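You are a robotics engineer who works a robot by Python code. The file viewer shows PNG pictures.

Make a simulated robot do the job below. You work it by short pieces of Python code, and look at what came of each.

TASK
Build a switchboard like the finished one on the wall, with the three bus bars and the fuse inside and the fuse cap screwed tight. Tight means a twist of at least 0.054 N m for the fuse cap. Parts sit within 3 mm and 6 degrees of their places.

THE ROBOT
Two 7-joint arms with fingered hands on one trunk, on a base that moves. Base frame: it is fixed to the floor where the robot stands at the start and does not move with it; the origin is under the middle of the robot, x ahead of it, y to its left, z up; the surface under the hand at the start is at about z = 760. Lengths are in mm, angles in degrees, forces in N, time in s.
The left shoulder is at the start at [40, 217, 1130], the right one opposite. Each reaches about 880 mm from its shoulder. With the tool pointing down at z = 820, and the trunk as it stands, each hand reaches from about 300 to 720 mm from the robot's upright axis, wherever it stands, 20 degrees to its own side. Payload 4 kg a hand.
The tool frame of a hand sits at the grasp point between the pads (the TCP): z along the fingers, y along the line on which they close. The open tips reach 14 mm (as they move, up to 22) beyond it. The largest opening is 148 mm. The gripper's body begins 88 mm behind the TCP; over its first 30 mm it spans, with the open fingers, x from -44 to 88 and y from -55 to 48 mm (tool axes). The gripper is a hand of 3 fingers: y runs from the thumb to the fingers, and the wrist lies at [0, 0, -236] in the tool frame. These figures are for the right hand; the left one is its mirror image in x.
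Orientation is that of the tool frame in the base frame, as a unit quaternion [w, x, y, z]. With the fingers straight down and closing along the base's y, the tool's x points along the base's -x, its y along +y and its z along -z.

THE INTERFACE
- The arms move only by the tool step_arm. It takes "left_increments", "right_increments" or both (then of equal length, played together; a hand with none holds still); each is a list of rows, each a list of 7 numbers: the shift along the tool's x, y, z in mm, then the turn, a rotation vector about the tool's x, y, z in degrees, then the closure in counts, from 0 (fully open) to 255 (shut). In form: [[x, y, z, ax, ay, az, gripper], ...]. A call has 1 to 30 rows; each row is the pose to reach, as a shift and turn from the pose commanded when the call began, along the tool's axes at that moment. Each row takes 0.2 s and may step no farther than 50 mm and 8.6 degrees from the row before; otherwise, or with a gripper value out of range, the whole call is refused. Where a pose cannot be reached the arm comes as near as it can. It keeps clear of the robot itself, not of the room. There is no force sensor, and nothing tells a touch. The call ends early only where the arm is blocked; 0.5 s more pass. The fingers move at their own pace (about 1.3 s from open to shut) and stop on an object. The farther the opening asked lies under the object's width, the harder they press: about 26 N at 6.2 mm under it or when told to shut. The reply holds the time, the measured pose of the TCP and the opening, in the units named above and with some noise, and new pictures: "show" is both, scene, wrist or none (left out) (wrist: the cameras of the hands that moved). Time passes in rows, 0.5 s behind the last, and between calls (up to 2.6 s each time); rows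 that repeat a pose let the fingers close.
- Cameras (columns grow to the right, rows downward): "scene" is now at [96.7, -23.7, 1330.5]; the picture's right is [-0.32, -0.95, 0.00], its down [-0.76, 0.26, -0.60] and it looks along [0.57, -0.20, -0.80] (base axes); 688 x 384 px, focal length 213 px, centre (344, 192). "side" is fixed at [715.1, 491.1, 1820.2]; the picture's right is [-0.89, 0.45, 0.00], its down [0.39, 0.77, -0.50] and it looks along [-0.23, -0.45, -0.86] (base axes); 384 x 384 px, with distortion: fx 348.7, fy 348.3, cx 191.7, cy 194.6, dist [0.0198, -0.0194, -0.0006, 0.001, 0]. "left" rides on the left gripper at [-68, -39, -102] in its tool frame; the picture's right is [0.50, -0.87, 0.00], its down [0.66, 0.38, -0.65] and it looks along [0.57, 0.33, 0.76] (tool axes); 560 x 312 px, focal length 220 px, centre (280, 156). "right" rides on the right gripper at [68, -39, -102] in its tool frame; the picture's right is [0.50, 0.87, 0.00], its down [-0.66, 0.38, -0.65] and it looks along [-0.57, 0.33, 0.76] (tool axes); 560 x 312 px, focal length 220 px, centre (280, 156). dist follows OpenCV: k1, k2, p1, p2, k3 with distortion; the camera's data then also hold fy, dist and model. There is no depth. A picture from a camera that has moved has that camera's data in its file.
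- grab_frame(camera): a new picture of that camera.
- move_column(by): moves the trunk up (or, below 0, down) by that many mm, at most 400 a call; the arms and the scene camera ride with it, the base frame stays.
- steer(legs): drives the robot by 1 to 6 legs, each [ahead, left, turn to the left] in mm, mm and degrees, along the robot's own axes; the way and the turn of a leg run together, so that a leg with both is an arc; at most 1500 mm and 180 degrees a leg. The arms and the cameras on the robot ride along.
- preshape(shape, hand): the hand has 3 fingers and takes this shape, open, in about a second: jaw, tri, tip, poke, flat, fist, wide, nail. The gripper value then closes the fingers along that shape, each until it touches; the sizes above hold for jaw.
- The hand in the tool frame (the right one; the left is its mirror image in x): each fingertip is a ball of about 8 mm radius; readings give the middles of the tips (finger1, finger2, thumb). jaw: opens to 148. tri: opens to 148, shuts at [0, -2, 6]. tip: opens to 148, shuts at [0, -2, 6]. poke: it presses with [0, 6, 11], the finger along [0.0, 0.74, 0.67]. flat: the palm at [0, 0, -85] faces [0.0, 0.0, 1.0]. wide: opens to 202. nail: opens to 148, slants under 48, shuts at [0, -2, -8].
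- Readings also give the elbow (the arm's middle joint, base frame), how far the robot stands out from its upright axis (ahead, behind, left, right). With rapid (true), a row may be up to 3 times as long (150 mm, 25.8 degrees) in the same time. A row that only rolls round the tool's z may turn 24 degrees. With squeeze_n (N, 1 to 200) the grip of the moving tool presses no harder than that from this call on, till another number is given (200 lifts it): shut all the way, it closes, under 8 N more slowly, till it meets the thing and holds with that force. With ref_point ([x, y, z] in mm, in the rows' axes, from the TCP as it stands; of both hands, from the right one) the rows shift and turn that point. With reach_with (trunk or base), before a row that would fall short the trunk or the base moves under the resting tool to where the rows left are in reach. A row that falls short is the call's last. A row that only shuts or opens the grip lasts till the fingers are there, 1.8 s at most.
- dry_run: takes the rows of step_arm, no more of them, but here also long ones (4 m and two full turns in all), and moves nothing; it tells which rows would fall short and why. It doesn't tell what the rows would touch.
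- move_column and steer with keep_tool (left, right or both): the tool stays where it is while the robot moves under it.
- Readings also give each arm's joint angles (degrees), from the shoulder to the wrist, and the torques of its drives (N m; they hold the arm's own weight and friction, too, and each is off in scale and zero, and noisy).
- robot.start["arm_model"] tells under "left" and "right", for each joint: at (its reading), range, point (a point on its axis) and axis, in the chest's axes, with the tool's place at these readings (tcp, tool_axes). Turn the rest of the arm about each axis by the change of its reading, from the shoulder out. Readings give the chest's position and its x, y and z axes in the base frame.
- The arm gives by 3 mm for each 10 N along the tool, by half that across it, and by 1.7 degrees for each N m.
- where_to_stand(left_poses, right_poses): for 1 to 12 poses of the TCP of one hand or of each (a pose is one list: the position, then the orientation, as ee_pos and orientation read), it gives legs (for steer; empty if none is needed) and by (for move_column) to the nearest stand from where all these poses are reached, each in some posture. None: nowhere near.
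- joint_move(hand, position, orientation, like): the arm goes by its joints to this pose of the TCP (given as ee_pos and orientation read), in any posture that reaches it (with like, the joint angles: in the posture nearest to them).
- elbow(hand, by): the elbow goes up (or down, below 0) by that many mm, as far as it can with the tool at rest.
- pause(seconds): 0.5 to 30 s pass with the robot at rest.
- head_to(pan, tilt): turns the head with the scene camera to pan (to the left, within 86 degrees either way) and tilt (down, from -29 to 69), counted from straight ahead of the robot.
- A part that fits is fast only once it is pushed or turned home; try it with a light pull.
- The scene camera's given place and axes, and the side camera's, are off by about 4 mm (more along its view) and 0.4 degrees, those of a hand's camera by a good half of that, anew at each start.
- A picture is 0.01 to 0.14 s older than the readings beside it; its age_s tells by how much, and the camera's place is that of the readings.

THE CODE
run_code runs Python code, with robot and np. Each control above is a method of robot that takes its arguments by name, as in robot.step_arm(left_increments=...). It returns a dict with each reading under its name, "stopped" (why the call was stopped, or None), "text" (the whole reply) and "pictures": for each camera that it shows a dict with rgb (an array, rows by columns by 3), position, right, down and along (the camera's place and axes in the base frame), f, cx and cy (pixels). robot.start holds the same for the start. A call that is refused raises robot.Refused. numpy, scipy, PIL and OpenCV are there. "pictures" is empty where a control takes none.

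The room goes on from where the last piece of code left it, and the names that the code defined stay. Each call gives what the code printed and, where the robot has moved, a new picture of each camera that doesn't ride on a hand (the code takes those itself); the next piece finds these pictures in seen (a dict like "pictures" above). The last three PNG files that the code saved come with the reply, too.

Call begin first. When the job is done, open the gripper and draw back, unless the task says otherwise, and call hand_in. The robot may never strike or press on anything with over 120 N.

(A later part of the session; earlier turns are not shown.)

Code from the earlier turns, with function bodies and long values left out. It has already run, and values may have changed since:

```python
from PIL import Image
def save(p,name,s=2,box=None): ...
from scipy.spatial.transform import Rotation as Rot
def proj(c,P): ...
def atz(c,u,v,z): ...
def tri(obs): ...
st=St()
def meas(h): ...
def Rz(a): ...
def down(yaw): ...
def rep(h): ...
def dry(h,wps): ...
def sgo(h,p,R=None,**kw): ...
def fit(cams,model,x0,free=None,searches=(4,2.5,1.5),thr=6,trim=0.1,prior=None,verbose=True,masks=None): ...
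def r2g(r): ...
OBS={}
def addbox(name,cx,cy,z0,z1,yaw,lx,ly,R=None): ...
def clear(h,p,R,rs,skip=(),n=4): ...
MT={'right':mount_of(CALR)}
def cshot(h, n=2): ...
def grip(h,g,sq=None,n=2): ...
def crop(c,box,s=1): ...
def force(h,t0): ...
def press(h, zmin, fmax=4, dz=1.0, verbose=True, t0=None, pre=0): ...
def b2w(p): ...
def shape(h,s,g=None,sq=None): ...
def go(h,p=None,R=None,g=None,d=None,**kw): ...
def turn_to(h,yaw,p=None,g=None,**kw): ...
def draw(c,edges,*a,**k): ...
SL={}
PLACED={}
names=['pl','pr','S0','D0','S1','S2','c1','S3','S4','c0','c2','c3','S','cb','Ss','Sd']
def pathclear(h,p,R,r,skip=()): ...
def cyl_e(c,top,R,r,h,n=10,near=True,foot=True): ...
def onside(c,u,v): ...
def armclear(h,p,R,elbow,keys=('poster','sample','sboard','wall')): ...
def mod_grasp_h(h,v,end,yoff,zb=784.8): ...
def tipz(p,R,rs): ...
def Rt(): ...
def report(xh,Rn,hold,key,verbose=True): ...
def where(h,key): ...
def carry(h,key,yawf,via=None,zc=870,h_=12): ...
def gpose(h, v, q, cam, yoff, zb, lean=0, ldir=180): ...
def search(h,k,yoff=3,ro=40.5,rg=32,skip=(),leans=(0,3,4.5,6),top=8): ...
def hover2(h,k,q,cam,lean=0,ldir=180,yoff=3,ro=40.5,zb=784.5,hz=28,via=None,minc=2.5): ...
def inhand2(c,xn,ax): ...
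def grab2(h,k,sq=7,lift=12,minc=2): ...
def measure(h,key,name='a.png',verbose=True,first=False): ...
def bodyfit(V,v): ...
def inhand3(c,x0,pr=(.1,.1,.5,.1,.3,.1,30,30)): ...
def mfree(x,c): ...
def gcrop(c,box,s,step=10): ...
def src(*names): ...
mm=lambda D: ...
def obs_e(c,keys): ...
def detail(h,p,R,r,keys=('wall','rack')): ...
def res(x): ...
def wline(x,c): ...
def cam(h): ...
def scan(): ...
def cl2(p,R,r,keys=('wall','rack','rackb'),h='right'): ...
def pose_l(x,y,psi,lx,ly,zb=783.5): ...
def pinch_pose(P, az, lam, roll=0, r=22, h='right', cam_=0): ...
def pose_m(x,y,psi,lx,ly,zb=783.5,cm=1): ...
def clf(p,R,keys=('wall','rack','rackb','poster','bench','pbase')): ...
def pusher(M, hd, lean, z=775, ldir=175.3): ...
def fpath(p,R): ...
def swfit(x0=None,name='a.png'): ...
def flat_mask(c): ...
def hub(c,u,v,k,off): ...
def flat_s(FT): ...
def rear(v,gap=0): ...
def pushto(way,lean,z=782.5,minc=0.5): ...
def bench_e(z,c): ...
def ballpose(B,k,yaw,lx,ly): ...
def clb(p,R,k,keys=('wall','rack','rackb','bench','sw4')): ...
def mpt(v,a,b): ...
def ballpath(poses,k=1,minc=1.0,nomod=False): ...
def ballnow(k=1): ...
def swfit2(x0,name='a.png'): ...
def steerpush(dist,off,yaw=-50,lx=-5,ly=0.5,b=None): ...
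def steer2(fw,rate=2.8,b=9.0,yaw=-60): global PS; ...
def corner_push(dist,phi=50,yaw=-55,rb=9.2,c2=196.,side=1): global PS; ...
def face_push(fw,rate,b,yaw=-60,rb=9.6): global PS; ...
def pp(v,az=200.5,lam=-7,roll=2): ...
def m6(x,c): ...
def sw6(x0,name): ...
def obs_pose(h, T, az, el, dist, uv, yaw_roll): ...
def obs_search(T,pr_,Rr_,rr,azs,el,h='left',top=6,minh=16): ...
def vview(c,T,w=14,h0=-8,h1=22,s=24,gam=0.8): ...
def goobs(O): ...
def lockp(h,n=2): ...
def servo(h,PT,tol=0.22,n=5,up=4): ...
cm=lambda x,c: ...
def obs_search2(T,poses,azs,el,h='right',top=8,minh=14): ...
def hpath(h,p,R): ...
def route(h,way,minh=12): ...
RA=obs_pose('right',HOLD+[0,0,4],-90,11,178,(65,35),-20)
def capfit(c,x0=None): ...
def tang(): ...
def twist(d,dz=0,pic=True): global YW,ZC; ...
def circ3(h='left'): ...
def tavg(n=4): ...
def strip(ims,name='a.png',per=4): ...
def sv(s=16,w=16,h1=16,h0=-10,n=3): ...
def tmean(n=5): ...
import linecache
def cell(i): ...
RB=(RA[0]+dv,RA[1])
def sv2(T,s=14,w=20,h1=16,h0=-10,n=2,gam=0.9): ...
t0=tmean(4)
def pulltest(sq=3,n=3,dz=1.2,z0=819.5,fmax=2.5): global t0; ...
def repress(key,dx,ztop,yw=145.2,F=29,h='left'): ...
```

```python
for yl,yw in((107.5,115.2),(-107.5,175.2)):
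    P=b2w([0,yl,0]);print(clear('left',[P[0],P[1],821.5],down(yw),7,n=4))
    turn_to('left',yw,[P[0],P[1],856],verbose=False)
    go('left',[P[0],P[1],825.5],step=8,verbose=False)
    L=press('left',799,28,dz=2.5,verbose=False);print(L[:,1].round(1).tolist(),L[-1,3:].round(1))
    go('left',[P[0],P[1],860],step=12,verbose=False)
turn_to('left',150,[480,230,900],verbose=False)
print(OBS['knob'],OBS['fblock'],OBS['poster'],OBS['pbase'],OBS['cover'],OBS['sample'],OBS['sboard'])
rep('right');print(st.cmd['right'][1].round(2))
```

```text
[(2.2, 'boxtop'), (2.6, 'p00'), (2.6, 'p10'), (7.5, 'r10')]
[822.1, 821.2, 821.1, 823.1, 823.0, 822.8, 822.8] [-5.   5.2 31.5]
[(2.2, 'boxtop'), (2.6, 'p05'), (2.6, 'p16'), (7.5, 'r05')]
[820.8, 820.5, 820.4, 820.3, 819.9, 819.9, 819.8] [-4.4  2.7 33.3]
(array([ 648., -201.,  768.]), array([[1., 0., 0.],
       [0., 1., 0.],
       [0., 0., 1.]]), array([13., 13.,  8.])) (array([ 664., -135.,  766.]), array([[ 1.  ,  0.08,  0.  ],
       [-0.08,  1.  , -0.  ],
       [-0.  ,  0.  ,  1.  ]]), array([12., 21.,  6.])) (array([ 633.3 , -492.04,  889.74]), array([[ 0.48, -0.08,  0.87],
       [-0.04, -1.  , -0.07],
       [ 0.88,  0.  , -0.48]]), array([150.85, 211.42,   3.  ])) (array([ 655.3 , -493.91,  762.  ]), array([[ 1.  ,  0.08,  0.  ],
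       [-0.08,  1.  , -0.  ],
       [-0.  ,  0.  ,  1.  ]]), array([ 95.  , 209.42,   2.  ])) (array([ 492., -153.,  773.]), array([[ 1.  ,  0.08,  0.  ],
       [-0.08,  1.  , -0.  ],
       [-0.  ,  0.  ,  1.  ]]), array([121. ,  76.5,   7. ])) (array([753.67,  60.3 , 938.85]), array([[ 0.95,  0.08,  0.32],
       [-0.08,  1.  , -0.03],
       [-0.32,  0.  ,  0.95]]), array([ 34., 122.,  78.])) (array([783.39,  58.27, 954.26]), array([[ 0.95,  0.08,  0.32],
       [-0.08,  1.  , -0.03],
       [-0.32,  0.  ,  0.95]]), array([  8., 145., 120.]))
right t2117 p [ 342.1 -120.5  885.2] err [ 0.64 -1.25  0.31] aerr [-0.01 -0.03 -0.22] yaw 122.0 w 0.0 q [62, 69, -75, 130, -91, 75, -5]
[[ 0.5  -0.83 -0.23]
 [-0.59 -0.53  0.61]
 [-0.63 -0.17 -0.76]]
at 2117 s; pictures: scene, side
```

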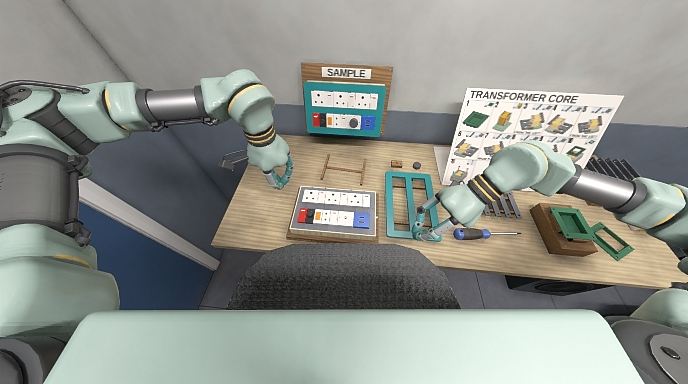

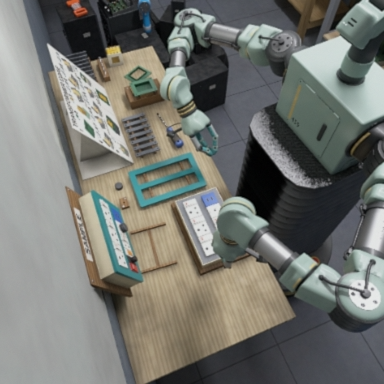

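```python
route('right',[(np.array([420,-140,910.]),down(100)),(np.array([560,-170,880.]),down(90))])
grip('right',r2g(30),200)
for yw in (50,60,70,80,90,100,110,120):
    p=np.array([648,-201,778.]);print(yw,clear('right',p,down(yw),26,skip=['knob'],n=3),dry('right',[(p+[0,0,60],down(yw)),(p,down(yw))])[:60])
KV=[cshot('right',3)]
sgo('right',[648,-201,835],down(80),verbose=False,hold=2);KV.append(cshot('right',3))
ims=[]
for c in KV:
    u,v=proj(c,[648,-201,768]).astype(int);ims.append(crop(c,(u-40,v-35,u+40,v+35),8))
strip(ims,per=2);save(KV[1],'b.png',2)
```

```text
239 (93.4, 'cover')
240 (72.9, 'poster')
right grip 179.1891891891892 w 44.1 tips [[25.5, 15.0, 5.8], [-25.6, 15.2, 5.4], [0.2, -30.0, 5.5]]
50 [(-9.6, 'poster'), (0.7, 'cover'), (3.7, 'bench')] every row is in reach
right fingertips at the last pose, as 
60 [(-23.0, 'poster'), (3.1, 'cover'), (3.7, 'bench')] every row is in reach
right fingertips at the last pose, as 
70 [(-13.7, 'poster'), (3.7, 'bench'), (6.4, 'cover')] every row is in reach
right fingertips at the last pose, as 
80 [(-1.1, 'poster'), (3.7, 'bench'), (10.6, 'cover')] every row is in reach
right fingertips at the last pose, as 
90 [(3.7, 'bench'), (10.9, 'cover'), (11.5, 'poster')] every row is in reach
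right fingertips at the last pose, as 
100 [(3.7, 'bench'), (6.7, 'cover'), (14.9, 'poster')] every row is in reach
right fingertips at the last pose, as 
110 [(3.3, 'cover'), (3.7, 'bench'), (17.3, 'poster')] every row is in reach
right fingertips at the last pose, as 
120 [(0.8, 'cover'), (3.7, 'bench'), (21.1, 'fblock')] every row is in reach
right fingertips at the last pose, as
at 2124 s; pictures: scene, side, a.png, b.png
```

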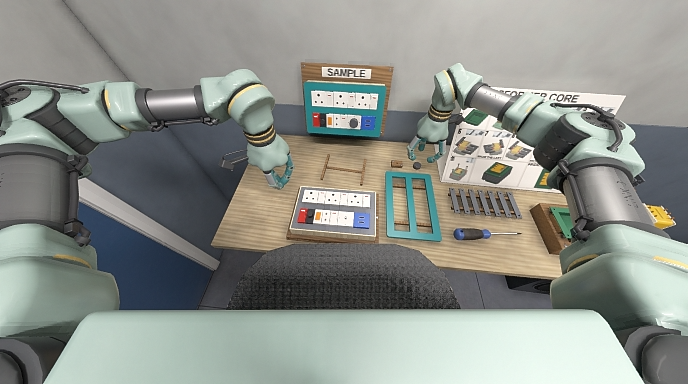

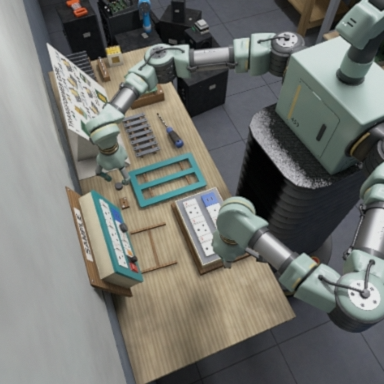

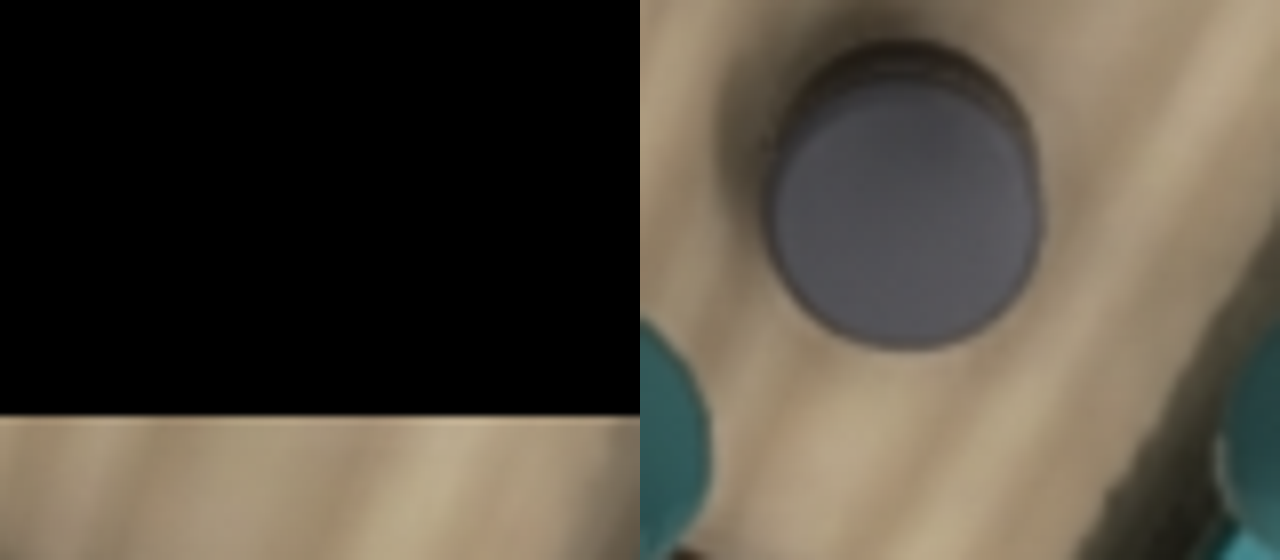

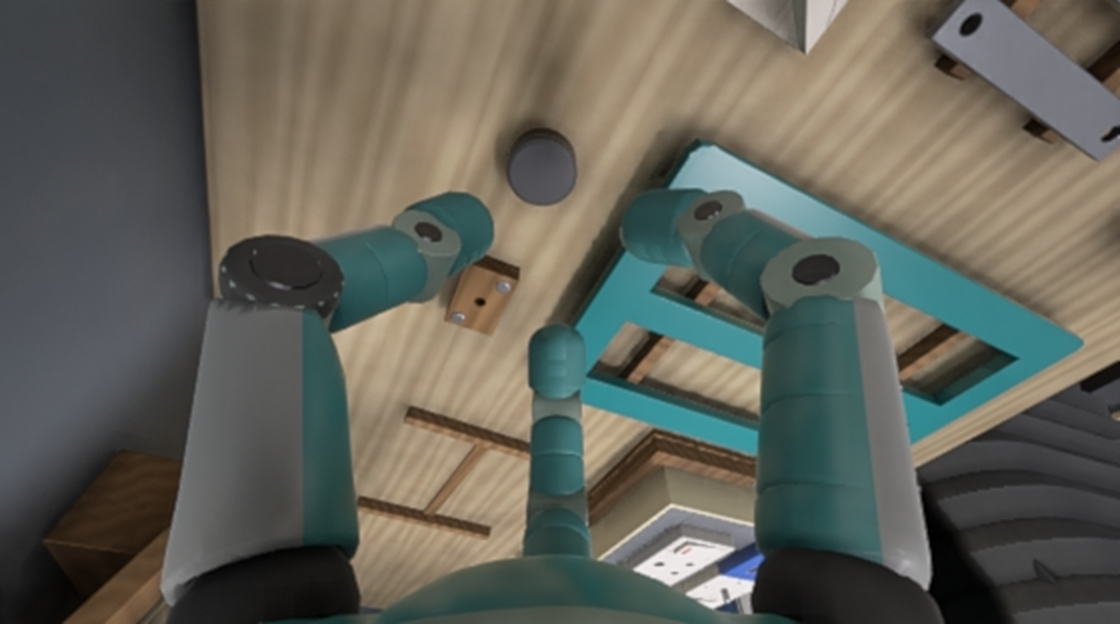

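```python
print(clear('right',*st.cmd['right'],30))
KV=KV[1:]
for p,yw in(([648,-195,830],100),([640,-185,822],150),([648,-201,812],100)):
    print(pathclear('right',p,down(yw),30));sgo('right',p,down(yw),verbose=False,hold=2);KV.append(cshot('right',3))
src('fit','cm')
km=lambda x,c:cyl_e(c,np.array(x[:3]),np.eye(3),x[3],x[2]-760,n=14,near=False)
x=fit(KV,km,np.array([648,-201,773,12.5]),searches=(5,3,2,1.5),thr=3);print(x)
ims=[]
for c in KV:
    u,v=proj(c,[x[0],x[1],768]).astype(int);ims.append(draw(c,km(x,c),7,box=(u-32,v-32,u+32,v+32)))
strip(ims,per=4)
```

```text
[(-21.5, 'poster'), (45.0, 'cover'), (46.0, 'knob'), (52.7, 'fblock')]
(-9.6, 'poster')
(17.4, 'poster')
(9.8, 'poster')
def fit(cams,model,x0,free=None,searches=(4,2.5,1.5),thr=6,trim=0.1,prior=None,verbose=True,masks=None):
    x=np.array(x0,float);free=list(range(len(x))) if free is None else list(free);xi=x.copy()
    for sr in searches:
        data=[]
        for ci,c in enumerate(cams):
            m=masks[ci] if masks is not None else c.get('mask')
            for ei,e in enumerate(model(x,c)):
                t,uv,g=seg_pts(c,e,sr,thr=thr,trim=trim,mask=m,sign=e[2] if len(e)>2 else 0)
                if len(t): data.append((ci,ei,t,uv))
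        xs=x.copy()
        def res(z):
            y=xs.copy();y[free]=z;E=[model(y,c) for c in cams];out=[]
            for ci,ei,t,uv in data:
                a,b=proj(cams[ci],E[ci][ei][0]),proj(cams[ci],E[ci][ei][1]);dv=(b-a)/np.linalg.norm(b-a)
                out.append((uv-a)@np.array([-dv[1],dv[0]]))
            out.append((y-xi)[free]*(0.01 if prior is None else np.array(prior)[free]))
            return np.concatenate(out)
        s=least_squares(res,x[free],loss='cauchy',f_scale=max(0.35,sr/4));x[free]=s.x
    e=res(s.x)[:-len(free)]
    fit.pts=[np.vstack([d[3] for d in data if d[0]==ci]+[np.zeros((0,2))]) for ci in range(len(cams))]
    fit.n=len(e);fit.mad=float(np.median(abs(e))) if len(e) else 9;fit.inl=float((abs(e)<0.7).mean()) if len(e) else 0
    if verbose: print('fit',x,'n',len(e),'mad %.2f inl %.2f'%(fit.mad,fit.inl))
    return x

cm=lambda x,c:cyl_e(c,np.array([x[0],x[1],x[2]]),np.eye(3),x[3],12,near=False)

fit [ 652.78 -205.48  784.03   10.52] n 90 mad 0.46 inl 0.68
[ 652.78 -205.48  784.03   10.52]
at 2129 s; pictures: scene, side, a.png
```

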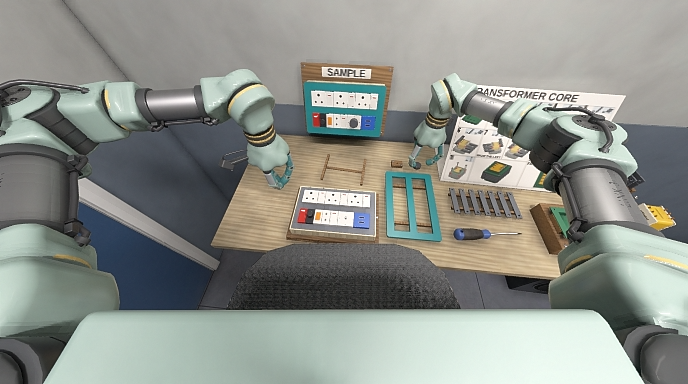

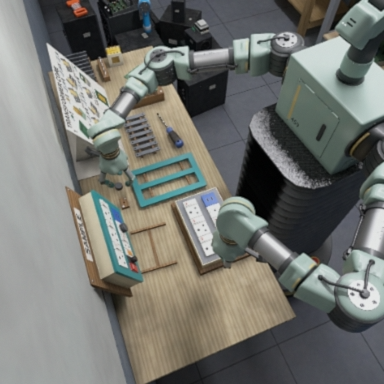

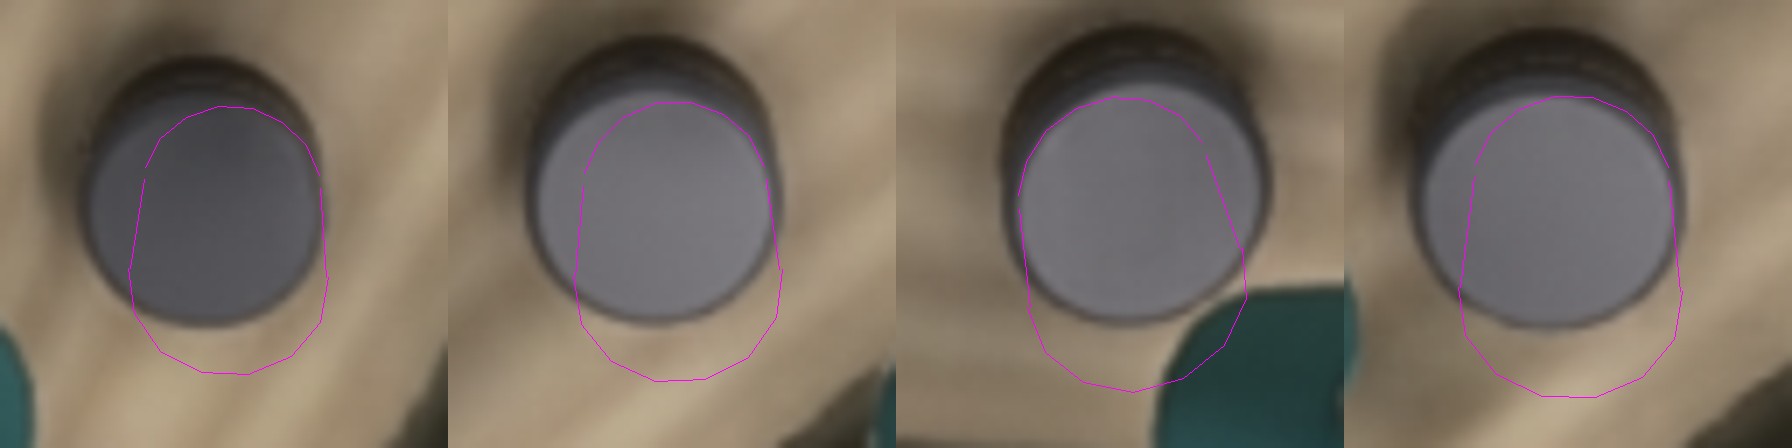

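```python
obs_=[]
for c,(a,b) in zip(KV,[(205,208),(207,207),(239,203),(203,210)]):
    u,v=proj(c,[x[0],x[1],768]).astype(int);obs_.append((c,u-32+a/7,v-32+b/7))
P,res_=tri(obs_);print(P,res_)
xk=fit(KV,km,np.array([P[0],P[1],P[2],13.5]),searches=(2.5,1.5,1.2),thr=3)
ims=[]
for c in KV:
    u,v=proj(c,[xk[0],xk[1],768]).astype(int);ims.append(draw(c,km(xk,c),7,box=(u-32,v-32,u+32,v+32)))
strip(ims,per=4)
A=robot.start['pictures']['side']['rgb'];B=seen['side']['rgb']
strip([Image.fromarray(k[30:220,30:160]).resize((650,950),Image.BICUBIC) for k in (A,B)],'b.png',2)
```

```text
[ 656.31 -206.37  769.81] [[-0.2, 0.8], [0.3, -0.2], [0.0, -0.4], [0.4, -0.3]]
fit [ 656.7  -206.48  770.97   14.02] n 215 mad 0.17 inl 1.00
at 2129 s; pictures: a.png, b.png
```

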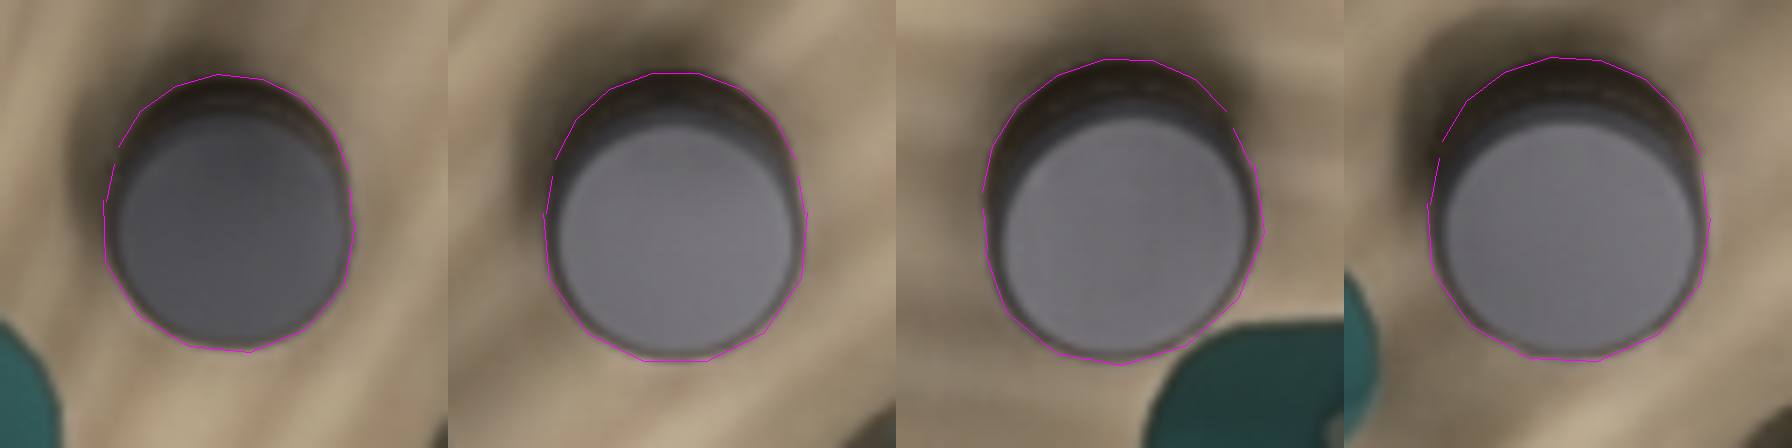

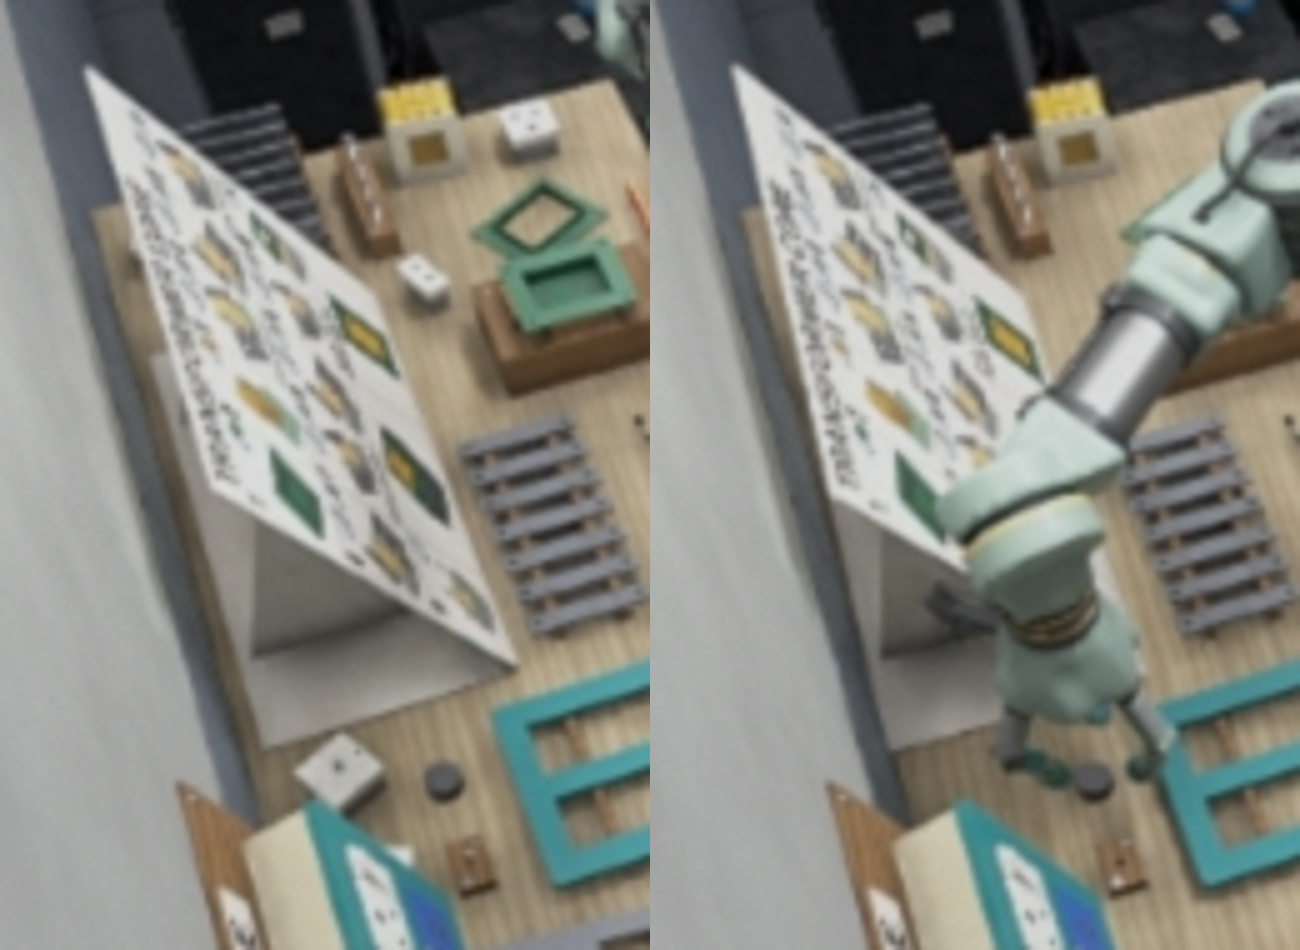

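```python
KN=xk.copy();addbox('knob',KN[0],KN[1],760,771.5,0,26,26)
print(pathclear('right',[648,-190,812],down(135),30));sgo('right',[648,-190,812],down(135),verbose=False)
print(pathclear('right',[620,-150,870],down(135),30));sgo('right',[620,-150,870],down(135),verbose=False,hold=2)
CVV=[cshot('right',3)]
sgo('right',[520,-140,890],down(135),verbose=False,hold=2);CVV.append(cshot('right',3))
print(clear('right',*st.cmd['right'],82))
shape('right','nail');grip('right',r2g(28),6,n=3)
sd=seen['side'];print({k:v for k,v in sd.items() if k!='rgb'})
strip([Image.fromarray(c['rgb']).resize((1120,624),Image.BICUBIC) for c in CVV],per=1)
```

```text
(12.2, 'poster')
(27.5, 'cover')
[(95.7, 'cover'), (100.1, 'poster'), (102.3, 'boxtop'), (103.8, 'sample')]
right grip 186.0810810810811 w 40.5 tips [[24.4, 13.8, -9.1], [-24.4, 14.9, -8.1], [0.1, -27.7, -8.9]]
{'position': array([ 715.1,  491.1, 1820.2]), 'right': array([-0.89,  0.45,  0.  ]), 'down': array([ 0.39,  0.77, -0.5 ]), 'along': array([-0.23, -0.45, -0.86]), 'f': 348.7, 'cx': 191.7, 'cy': 194.6, 'fy': 348.3, 'dist': array([ 0.02, -0.02, -0.  ,  0.  ,  0.  ]), 'model': 'radial', 'age_s': 0.104}
at 2137 s; pictures: scene, side, a.png
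```

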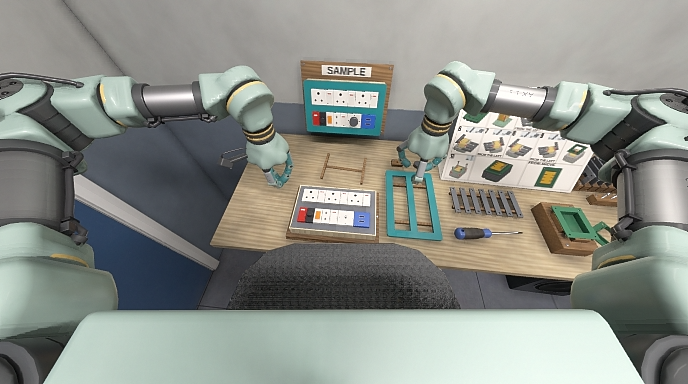

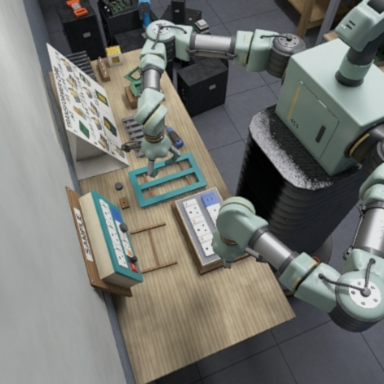

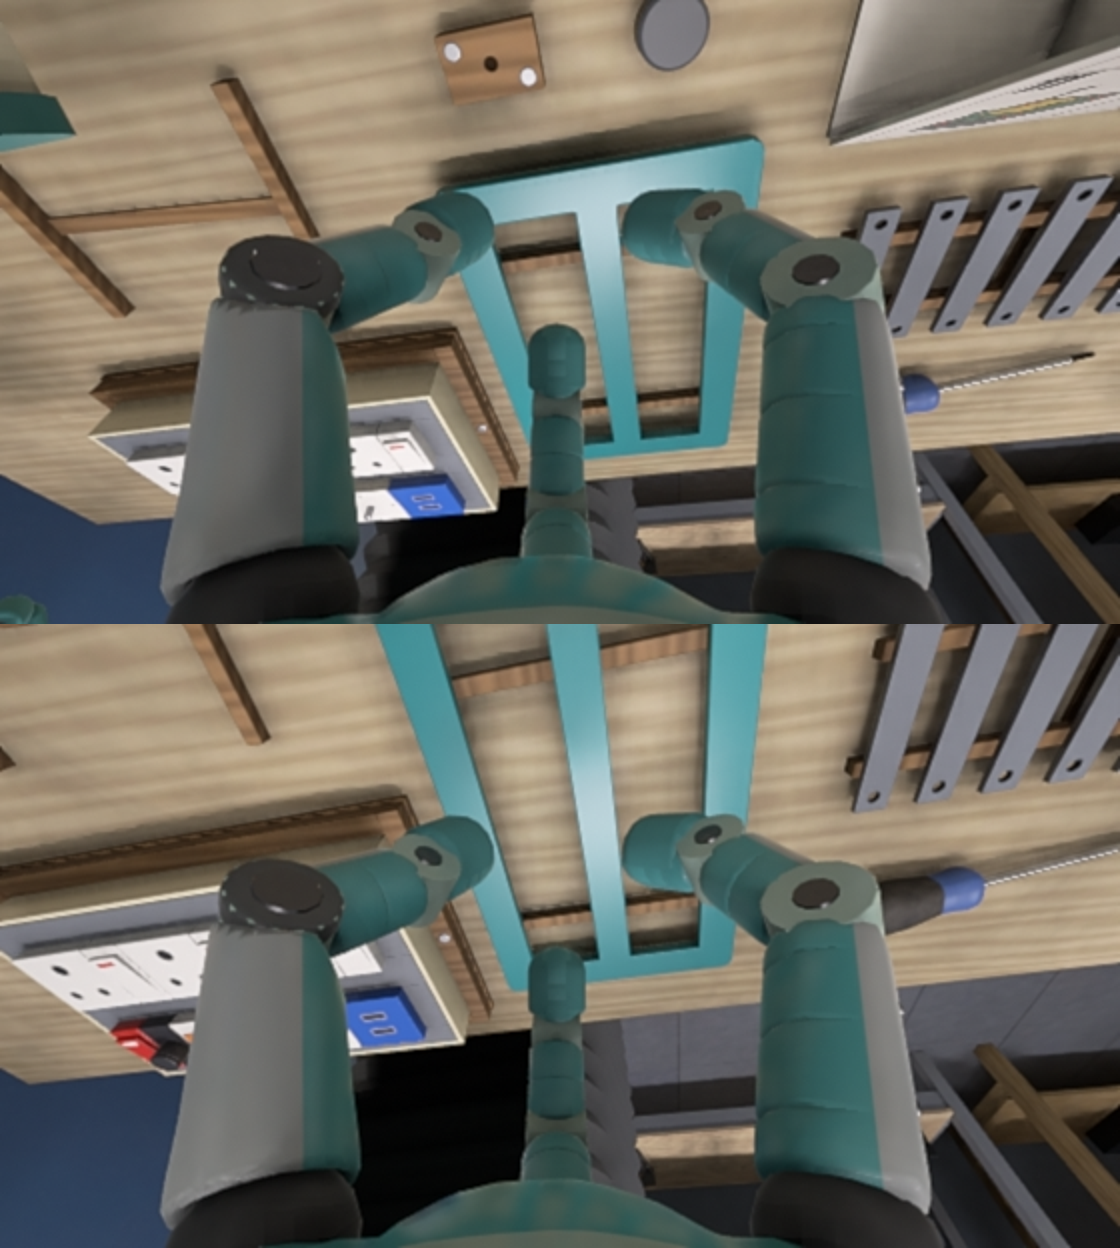

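```python
c=CVV[0]
print('poster corner',atz(c,831/2,141/2,761),'back edge',atz(c,858/2,10/2,761))
for nm,(u,v) in dict(fr=(765,139),fl=(437,190),nr=(727,444)).items(): print(nm,atz(c,u/2,v/2,776))
# cover: outer rect and two windows
def cov_e(x,c=None,win=True):
    # x: cx,cy,ztop,yaw,L,W,wl,ww,woff
    R=Rz(x[3]);E=[]
    def rc(ox,oy,l,w,cut=0):
        P=[np.array([x[0],x[1],x[2]])+R@np.array([ox+a*l/2,oy+b*w/2,0]) for a,b in((1,1),(-1,1),(-1,-1),(1,-1))]
        return [(P[i]+(P[(i+1)%4]-P[i])*0.03,P[(i+1)%4]-(P[(i+1)%4]-P[i])*0.03) for i in range(4)]
    E+=rc(0,0,x[4],x[5])
    if win: E+=rc(0,x[8],x[6],x[7])+rc(0,-x[8],x[6],x[7])
    return E
x0=np.array([494,-153,776,-4.7,242,153,204,46,33.])
ims=[draw(c,cov_e(x0),2) for c in (CVV[0],CVV[1],KV[0],KV[2])];strip(ims,per=2)
print(CVV[0].keys())
```

```text
poster corner [ 591.17 -277.12  761.  ] back edge [ 643.7 -280.8  761. ]
fr [ 607.1  -241.34  776.  ]
fl [622.53 -91.3  776.  ]
nr [ 365.35 -220.7   776.  ]
dict_keys(['position', 'right', 'down', 'along', 'f', 'cx', 'cy', 'age_s', 'rgb', 'tcp', 'hand', 'cmd', 'q', 'tips', 'fixed', 'raw', 'mask', 'meas'])
at 2137 s; pictures: a.png
```

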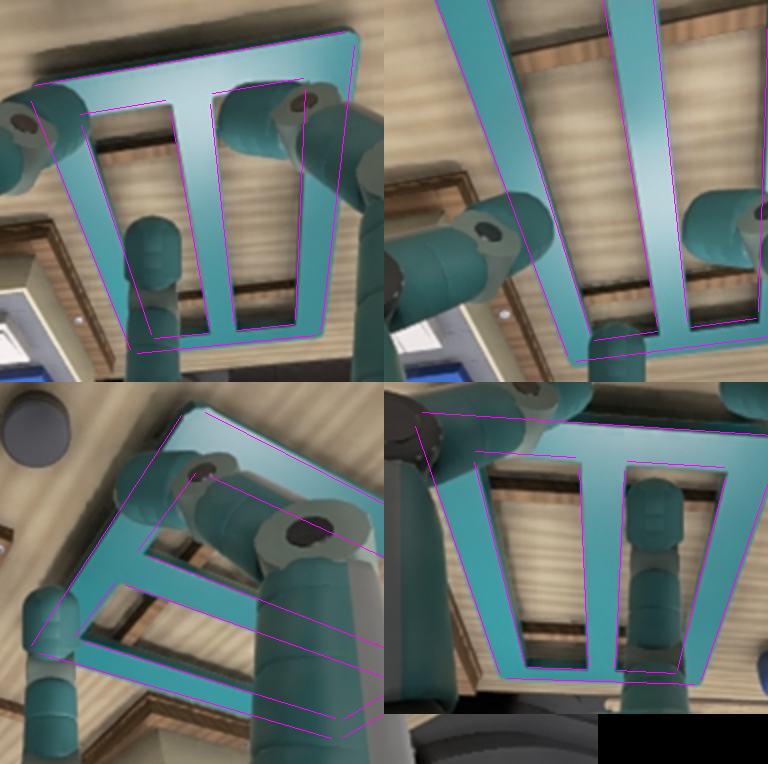

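```python
cams_=[CVV[0],CVV[1],KV[0],KV[1],KV[2],KV[3]]
XC=fit(cams_,cov_e,x0,searches=(4,2.5,1.5),thr=4,trim=0.03)
ims=[draw(c,cov_e(XC),3,box=(190,0,560,250),pts=fit.pts[i]) for i,c in enumerate(cams_[:2])];strip(ims,per=1)
addbox('cover',XC[0],XC[1],766,XC[2],XC[3],XC[4],XC[5])
# poster: turned about its far end
Rp=Rz(-2.2);piv=np.array([543,-695,0.])
for k in('poster','pbase'):
    c_,R_,h_=OBS[k];OBS[k]=(piv+Rp@(c_-piv),Rp@R_,h_)
c_,R_,h_=OBS['poster'];print(c_+R_@(h_*[-1,-1,0]),c_+R_@(h_*[1,-1,0]))
for yw in (110,120,130,140,150,160,170,180):
    p=np.array([KN[0],KN[1],762.]);print(yw,clear('right',p+[0,0,14],down(yw),27,skip=['knob','bench'],n=3),dry('right',[(p+[0,0,60],down(yw)),(p,down(yw))])[:30])
```

```text
fit [ 492.39 -153.58  776.97   -4.92  245.46  155.14  204.26   45.84   32.79] n 1755 mad 0.30 inl 0.86
[ 594.81 -277.07  757.37] [ 738.48 -294.52 1022.1 ]
110 [(9.3, 'cover'), (11.5, 'poster'), (27.6, 'fblock')] every row is in reach
right fi
120 [(6.6, 'cover'), (16.6, 'poster'), (26.9, 'fblock')] every row is in reach
right fi
130 [(4.8, 'cover'), (21.7, 'fblock'), (22.4, 'poster')] every row is in reach
right fi
140 [(3.9, 'cover'), (17.1, 'fblock'), (21.7, 'wall')] every row is in reach
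right fi
150 [(3.9, 'cover'), (13.8, 'fblock'), (21.7, 'wall')] every row is in reach
right fi
160 [(4.8, 'cover'), (12.0, 'fblock'), (24.3, 'wall')] every row is in reach
right fi
170 [(6.6, 'cover'), (11.2, 'fblock'), (29.4, 'wall')] every row is in reach
right fi
180 [(9.3, 'cover'), (11.1, 'fblock'), (29.9, 'poster')] every row is in reach
right fi
at 2137 s; pictures: scene, side, a.png
```

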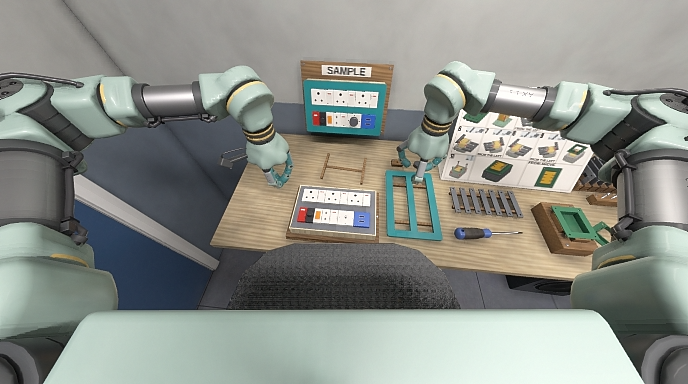

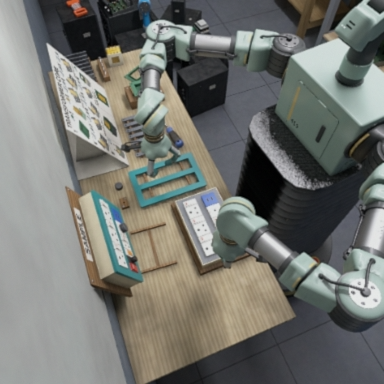

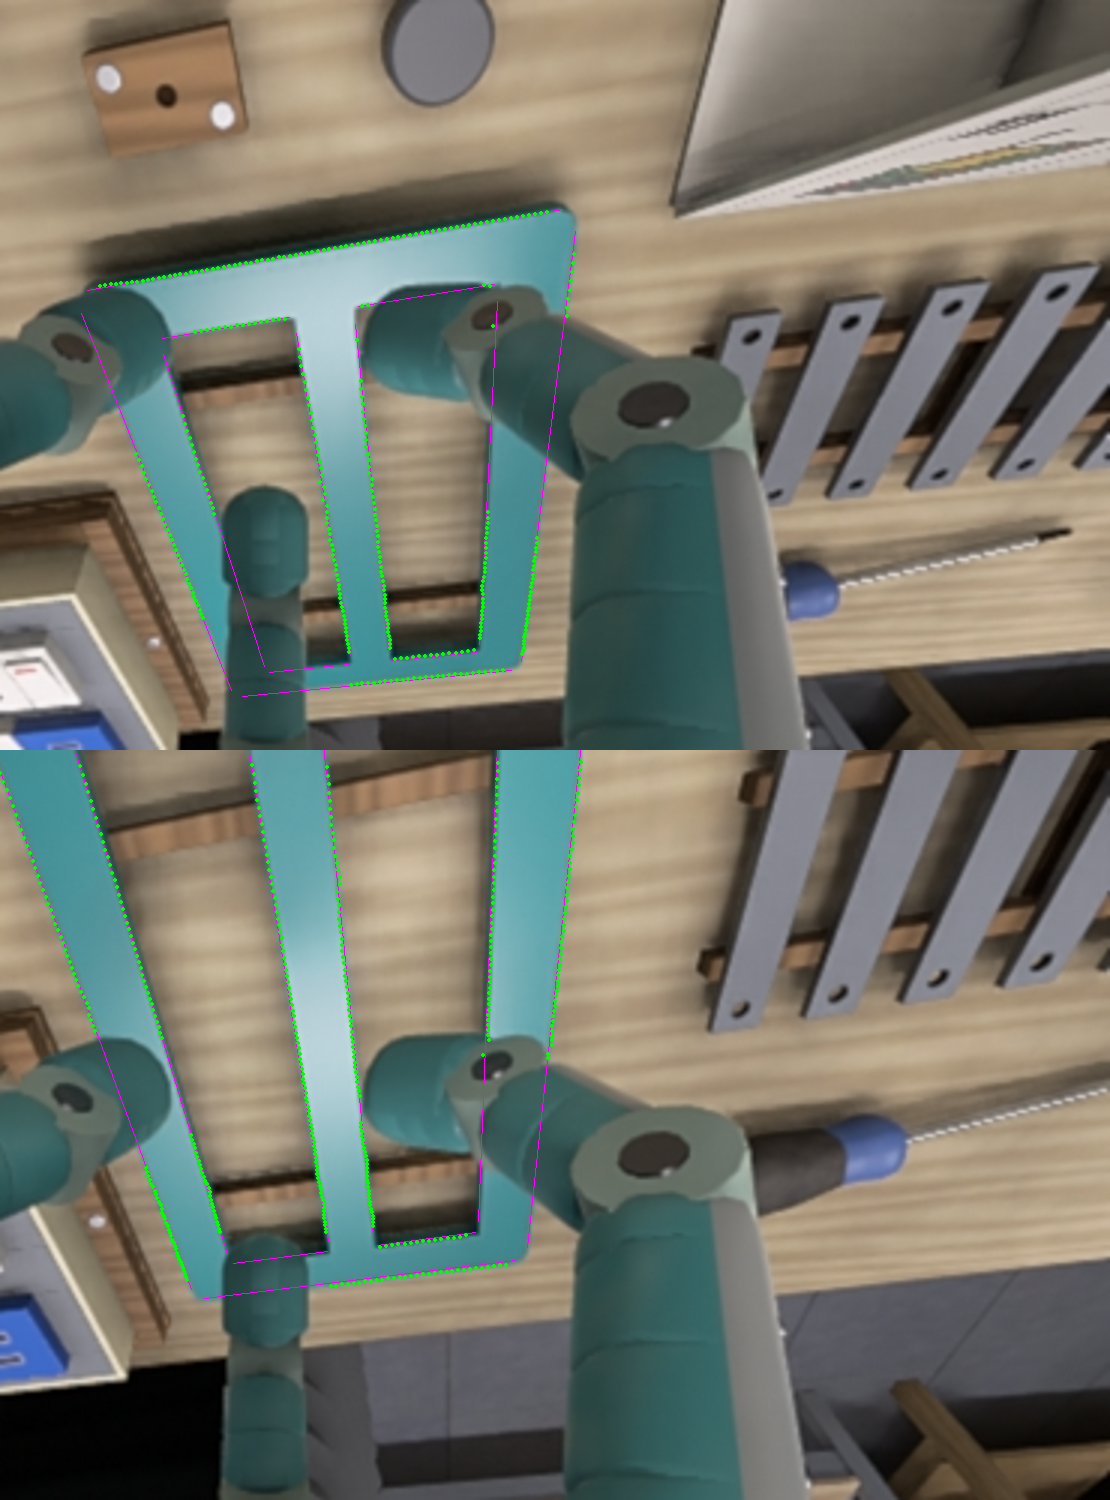

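```python
p=np.array([KN[0],KN[1],763.5]);yw=200
print(clear('right',p+[0,0,14],down(yw),34,skip=['knob','bench'],n=4),dry('right',[(p+[0,0,100],down(yw)),(p,down(yw))])[:30])
turn_to('right',yw,[540,-160,890],verbose=False)
route('right',[(np.array([KN[0]-30,KN[1]+5,840]),down(yw)),(np.array([KN[0],KN[1],800]),down(yw))])
go('right',[KN[0],KN[1],780],step=8,verbose=False,hold=2);rep('right')
c=cshot('right',3);x=fit([c],km,KN,free=[0,1],searches=(4,2.5,1.5),thr=3)
u,v=proj(c,[KN[0],KN[1],768]).astype(int);draw(c,km(x,c),5,box=(u-100,max(0,v-60),u+100,v+80)).save('a.png')
```

```text
[(10.3, 'fblock'), (14.8, 'cover'), (16.5, 'poster'), (39.8, 'sboard')] every row is in reach
right fi
264 (48.7, 'cover')
327 (16.5, 'knob')
right t2143 p [ 657.  -206.9  780.4] err [ 0.3  -0.42  0.4 ] aerr [0.11 0.02 0.04] yaw -160.0 w 40.5 q [84, 31, -105, 61, -110, 85, -103]
Traceback (most recent call last):
  File "code27", line 16, in cshot
    c=shot(h,n);p,R=st.cmd[h];d=camat(h,p,R,c);d['meas']=c['tcp'];return d
  File "code21", line 31, in shot
    c=_shot2(h,n);c['mask']=tips_mask(c);return c
  File "code18", line 7, in shot
    def shot(h,n=2): return fix(_shot(h,n),h)
                            ~~~^^^^^^^^^^^^^^
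  File "code18", line 5, in fix
    d=corr(c,XC[h]);d['fixed']=True;d['raw']={k:c[k] for k in('position','right','down','along')};d['hand']=h;return d
             ~~^^^
IndexError: only integers, slices (`:`), ellipsis (`...`), numpy.newaxis (`None`) and integer or boolean arrays are valid indices
at 2143 s; pictures: scene, side
```

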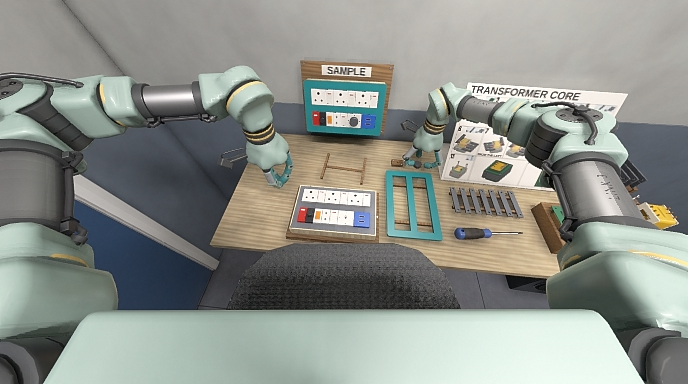

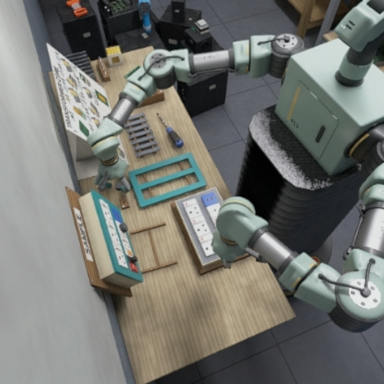

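```python
COV=XC.copy()
import re,types
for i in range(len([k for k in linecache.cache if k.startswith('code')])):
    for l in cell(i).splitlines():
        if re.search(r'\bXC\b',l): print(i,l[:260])
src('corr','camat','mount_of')
used={}
for n,f in list(globals().items()):
    if isinstance(f,types.FunctionType) and f.__code__.co_filename.startswith('code'):
        def names(co):
            s=set(co.co_names)
            for k in co.co_consts:
                if isinstance(k,types.CodeType): s|=names(k)
            return s
        for g in names(f.__code__)&{'A','B','RB','T','W','P','L','SH','KV','KN','m','x','ks','dv','sd','Rp','piv','x0','xk','f','R','p','c','c_','R_','h_'}: used.setdefault(g,[]).append(n)
print(used)
```

```text
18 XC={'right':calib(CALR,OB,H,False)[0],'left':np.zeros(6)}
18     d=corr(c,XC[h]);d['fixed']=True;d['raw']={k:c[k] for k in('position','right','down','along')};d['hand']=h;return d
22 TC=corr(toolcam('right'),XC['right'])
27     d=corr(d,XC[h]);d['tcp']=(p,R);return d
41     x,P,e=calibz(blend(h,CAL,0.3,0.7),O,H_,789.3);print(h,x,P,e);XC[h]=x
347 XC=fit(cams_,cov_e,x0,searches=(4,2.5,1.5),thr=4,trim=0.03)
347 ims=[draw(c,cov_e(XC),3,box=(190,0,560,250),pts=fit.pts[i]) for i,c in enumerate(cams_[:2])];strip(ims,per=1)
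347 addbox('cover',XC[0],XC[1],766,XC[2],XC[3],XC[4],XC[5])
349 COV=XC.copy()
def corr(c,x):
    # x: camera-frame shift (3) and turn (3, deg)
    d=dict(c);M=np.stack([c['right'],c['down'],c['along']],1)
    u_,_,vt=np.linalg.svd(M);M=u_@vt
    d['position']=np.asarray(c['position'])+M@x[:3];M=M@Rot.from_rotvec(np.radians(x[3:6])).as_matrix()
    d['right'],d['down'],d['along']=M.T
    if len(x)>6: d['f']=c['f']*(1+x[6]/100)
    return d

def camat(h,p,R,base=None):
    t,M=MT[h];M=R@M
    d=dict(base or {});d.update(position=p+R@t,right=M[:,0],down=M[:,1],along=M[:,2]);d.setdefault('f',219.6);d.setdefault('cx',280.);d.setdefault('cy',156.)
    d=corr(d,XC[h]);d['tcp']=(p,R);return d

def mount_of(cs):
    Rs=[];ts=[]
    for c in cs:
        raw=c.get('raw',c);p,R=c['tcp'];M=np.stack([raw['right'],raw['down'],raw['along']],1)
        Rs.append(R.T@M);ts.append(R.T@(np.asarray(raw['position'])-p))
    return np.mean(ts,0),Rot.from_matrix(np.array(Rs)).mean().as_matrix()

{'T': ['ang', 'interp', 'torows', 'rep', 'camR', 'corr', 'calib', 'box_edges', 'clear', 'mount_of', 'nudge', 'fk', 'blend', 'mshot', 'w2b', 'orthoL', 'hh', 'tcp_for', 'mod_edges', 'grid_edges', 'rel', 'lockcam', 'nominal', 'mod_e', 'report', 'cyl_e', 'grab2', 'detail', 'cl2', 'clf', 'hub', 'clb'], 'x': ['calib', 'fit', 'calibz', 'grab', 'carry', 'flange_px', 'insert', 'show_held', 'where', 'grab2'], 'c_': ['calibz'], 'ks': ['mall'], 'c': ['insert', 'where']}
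at 2143 s; pictures: none, as the robot has not moved
```

```python
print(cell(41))
found={'left':[],'right':[]}
def scanv(v,d=0):
    if isinstance(v,dict) and 'raw' in v and 'hand' in v and 'rgb' in v: found[v['hand']].append(v)
    elif isinstance(v,(list,tuple)) and d<2 and len(v)<200:
        for k in v: scanv(k,d+1)
for n,v in list(globals().items()):
    if n!='found': scanv(v)
def recover(c):
    h=c['hand']
    if 'meas' in c:
        t,M=MT[h];p,R=c['tcp'];M=R@M;pos=p+R@t
    else:
        r=c['raw'];M=np.stack([r['right'],r['down'],r['along']],1);pos=np.asarray(r['position'])
    u_,_,vt=np.linalg.svd(M);M=u_@vt;M2=np.stack([c['right'],c['down'],c['along']],1)
    return np.r_[M.T@(c['position']-pos),np.degrees(Rot.from_matrix(M.T@M2).as_rotvec())],c['f'],'meas' in c
np.set_printoptions(precision=3,suppress=True)
from collections import Counter
for h in found:
    cn=Counter((tuple(np.round(recover(c)[0],3)),round(float(c['f']),2),'meas' in c) for c in found[h])
    print(h,len(found[h]))
    for k,n in cn.most_common(5): print(n,np.array(k[0]),k[1:])
print(robot.start['pictures']['left']['f'],robot.start['pictures']['right']['f'])
```

```text
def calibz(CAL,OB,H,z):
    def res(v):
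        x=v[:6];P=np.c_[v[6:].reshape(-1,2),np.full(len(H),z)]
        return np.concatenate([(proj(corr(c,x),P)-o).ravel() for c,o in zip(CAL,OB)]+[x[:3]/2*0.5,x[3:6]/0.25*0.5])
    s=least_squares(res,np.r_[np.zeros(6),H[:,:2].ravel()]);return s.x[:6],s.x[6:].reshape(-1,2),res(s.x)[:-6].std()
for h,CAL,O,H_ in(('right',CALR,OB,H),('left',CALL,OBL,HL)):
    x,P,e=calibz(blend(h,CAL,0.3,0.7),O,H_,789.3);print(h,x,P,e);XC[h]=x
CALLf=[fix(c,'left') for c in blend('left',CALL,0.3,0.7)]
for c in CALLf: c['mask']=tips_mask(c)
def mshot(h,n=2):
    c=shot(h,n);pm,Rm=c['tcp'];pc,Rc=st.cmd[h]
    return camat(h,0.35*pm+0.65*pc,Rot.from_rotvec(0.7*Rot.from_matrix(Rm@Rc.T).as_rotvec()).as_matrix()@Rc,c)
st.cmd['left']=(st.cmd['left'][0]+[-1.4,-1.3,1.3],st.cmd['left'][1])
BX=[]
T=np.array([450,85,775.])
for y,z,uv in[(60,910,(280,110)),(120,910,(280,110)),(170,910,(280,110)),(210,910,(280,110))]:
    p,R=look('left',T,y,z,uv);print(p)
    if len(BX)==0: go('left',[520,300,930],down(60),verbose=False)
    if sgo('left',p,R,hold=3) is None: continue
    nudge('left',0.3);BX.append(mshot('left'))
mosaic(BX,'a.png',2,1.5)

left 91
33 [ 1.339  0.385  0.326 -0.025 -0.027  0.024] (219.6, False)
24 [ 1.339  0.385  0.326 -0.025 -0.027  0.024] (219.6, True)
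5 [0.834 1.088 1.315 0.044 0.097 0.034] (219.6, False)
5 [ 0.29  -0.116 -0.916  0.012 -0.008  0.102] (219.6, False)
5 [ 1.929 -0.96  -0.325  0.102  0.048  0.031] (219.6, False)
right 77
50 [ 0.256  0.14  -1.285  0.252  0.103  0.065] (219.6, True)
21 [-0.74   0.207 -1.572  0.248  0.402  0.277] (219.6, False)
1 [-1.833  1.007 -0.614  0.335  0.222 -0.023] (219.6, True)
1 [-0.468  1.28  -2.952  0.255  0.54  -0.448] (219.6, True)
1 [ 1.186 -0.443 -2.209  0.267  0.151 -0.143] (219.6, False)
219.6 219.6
at 2143 s; pictures: none, as the robot has not moved
```

```python
XC={'left':np.array([1.339,0.385,0.326,-0.025,-0.027,0.024]),'right':recover(KV[0])[0]};print(XC)
np.set_printoptions(precision=2,suppress=True)
c=cshot('right',3);xk=fit([c],km,KN,free=[0,1],searches=(4,2.5,1.5),thr=3)
u,v=proj(c,[KN[0],KN[1],768]).astype(int);draw(c,km(xk,c),5,box=(u-100,max(0,v-60),u+100,v+80)).save('a.png')
```

```text
{'left': array([ 1.339,  0.385,  0.326, -0.025, -0.027,  0.024]), 'right': array([ 0.256,  0.14 , -1.285,  0.252,  0.103,  0.065])}
fit [ 656.96 -207.09  770.97   14.02] n 54 mad 0.28 inl 0.91
at 2143 s; pictures: a.png
```

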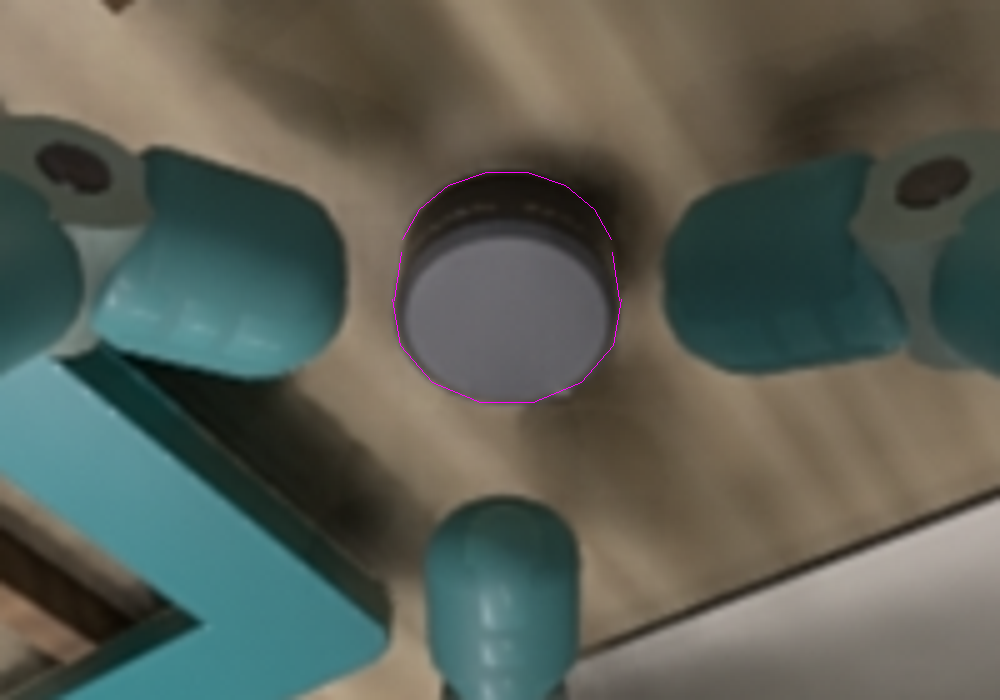

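```python
go('right',[656.9,-206.9,768],step=6,verbose=False,hold=1)
L=press('right',757,1.8,dz=1.3)
zt=st.cmd['right'][0][2];go('right',[656.9,-206.9,max(zt+2.2,761.5)],verbose=False,hold=2);rep('right')
ca=cshot('right',2)
grip('right',255,6,n=4);print(circ3('right'))
cb=cshot('right',2)
go('right',d=[0,0,24],step=6,verbose=False,hold=2);cc=cshot('right',3);print(st.last['right_fingertips'])
strip([crop(k,(200,60,360,200),4) for k in(ca,cb,cc)],per=3)
```

```text
cmd z, read z, fk z, F
 [[765.4 765.7 768.8   0.1   0.3   0. ]
 [764.1 764.2 766.9  -0.1  -0.1   0. ]
 [762.8 763.8 765.9   0.1   0.3  -0. ]
 [761.5 760.9 764.4  -0.    0.1  -0. ]
 [760.2 760.4 763.5  -0.1   0.2   0.2]
 [758.9 760.5 762.6  -0.2  -0.    0.7]
 [757.6 760.3 762.1  -0.2  -0.3   2.8]]
right t2149 p [ 657.1 -208.3  760.4] err [ 0.2 -1.4 -1.1] aerr [0.11 0.02 0.04] yaw -160.0 w 39.6 q [82, 30, -104, 59, -110, 83, -104]
right grip 255 w 25.4 tips [[17.1, 9.5, -9.3], [-15.1, 8.8, -8.7], [0.3, -22.5, -9.6]]
(array([ 1.26, -2.59]), np.float64(19.931397927538068))
[[15.4, 9.5, -8.9], [-17.0, 9.3, -9.5], [0.3, -22.5, -9.6]]
at 2152 s; pictures: scene, side, a.png
```

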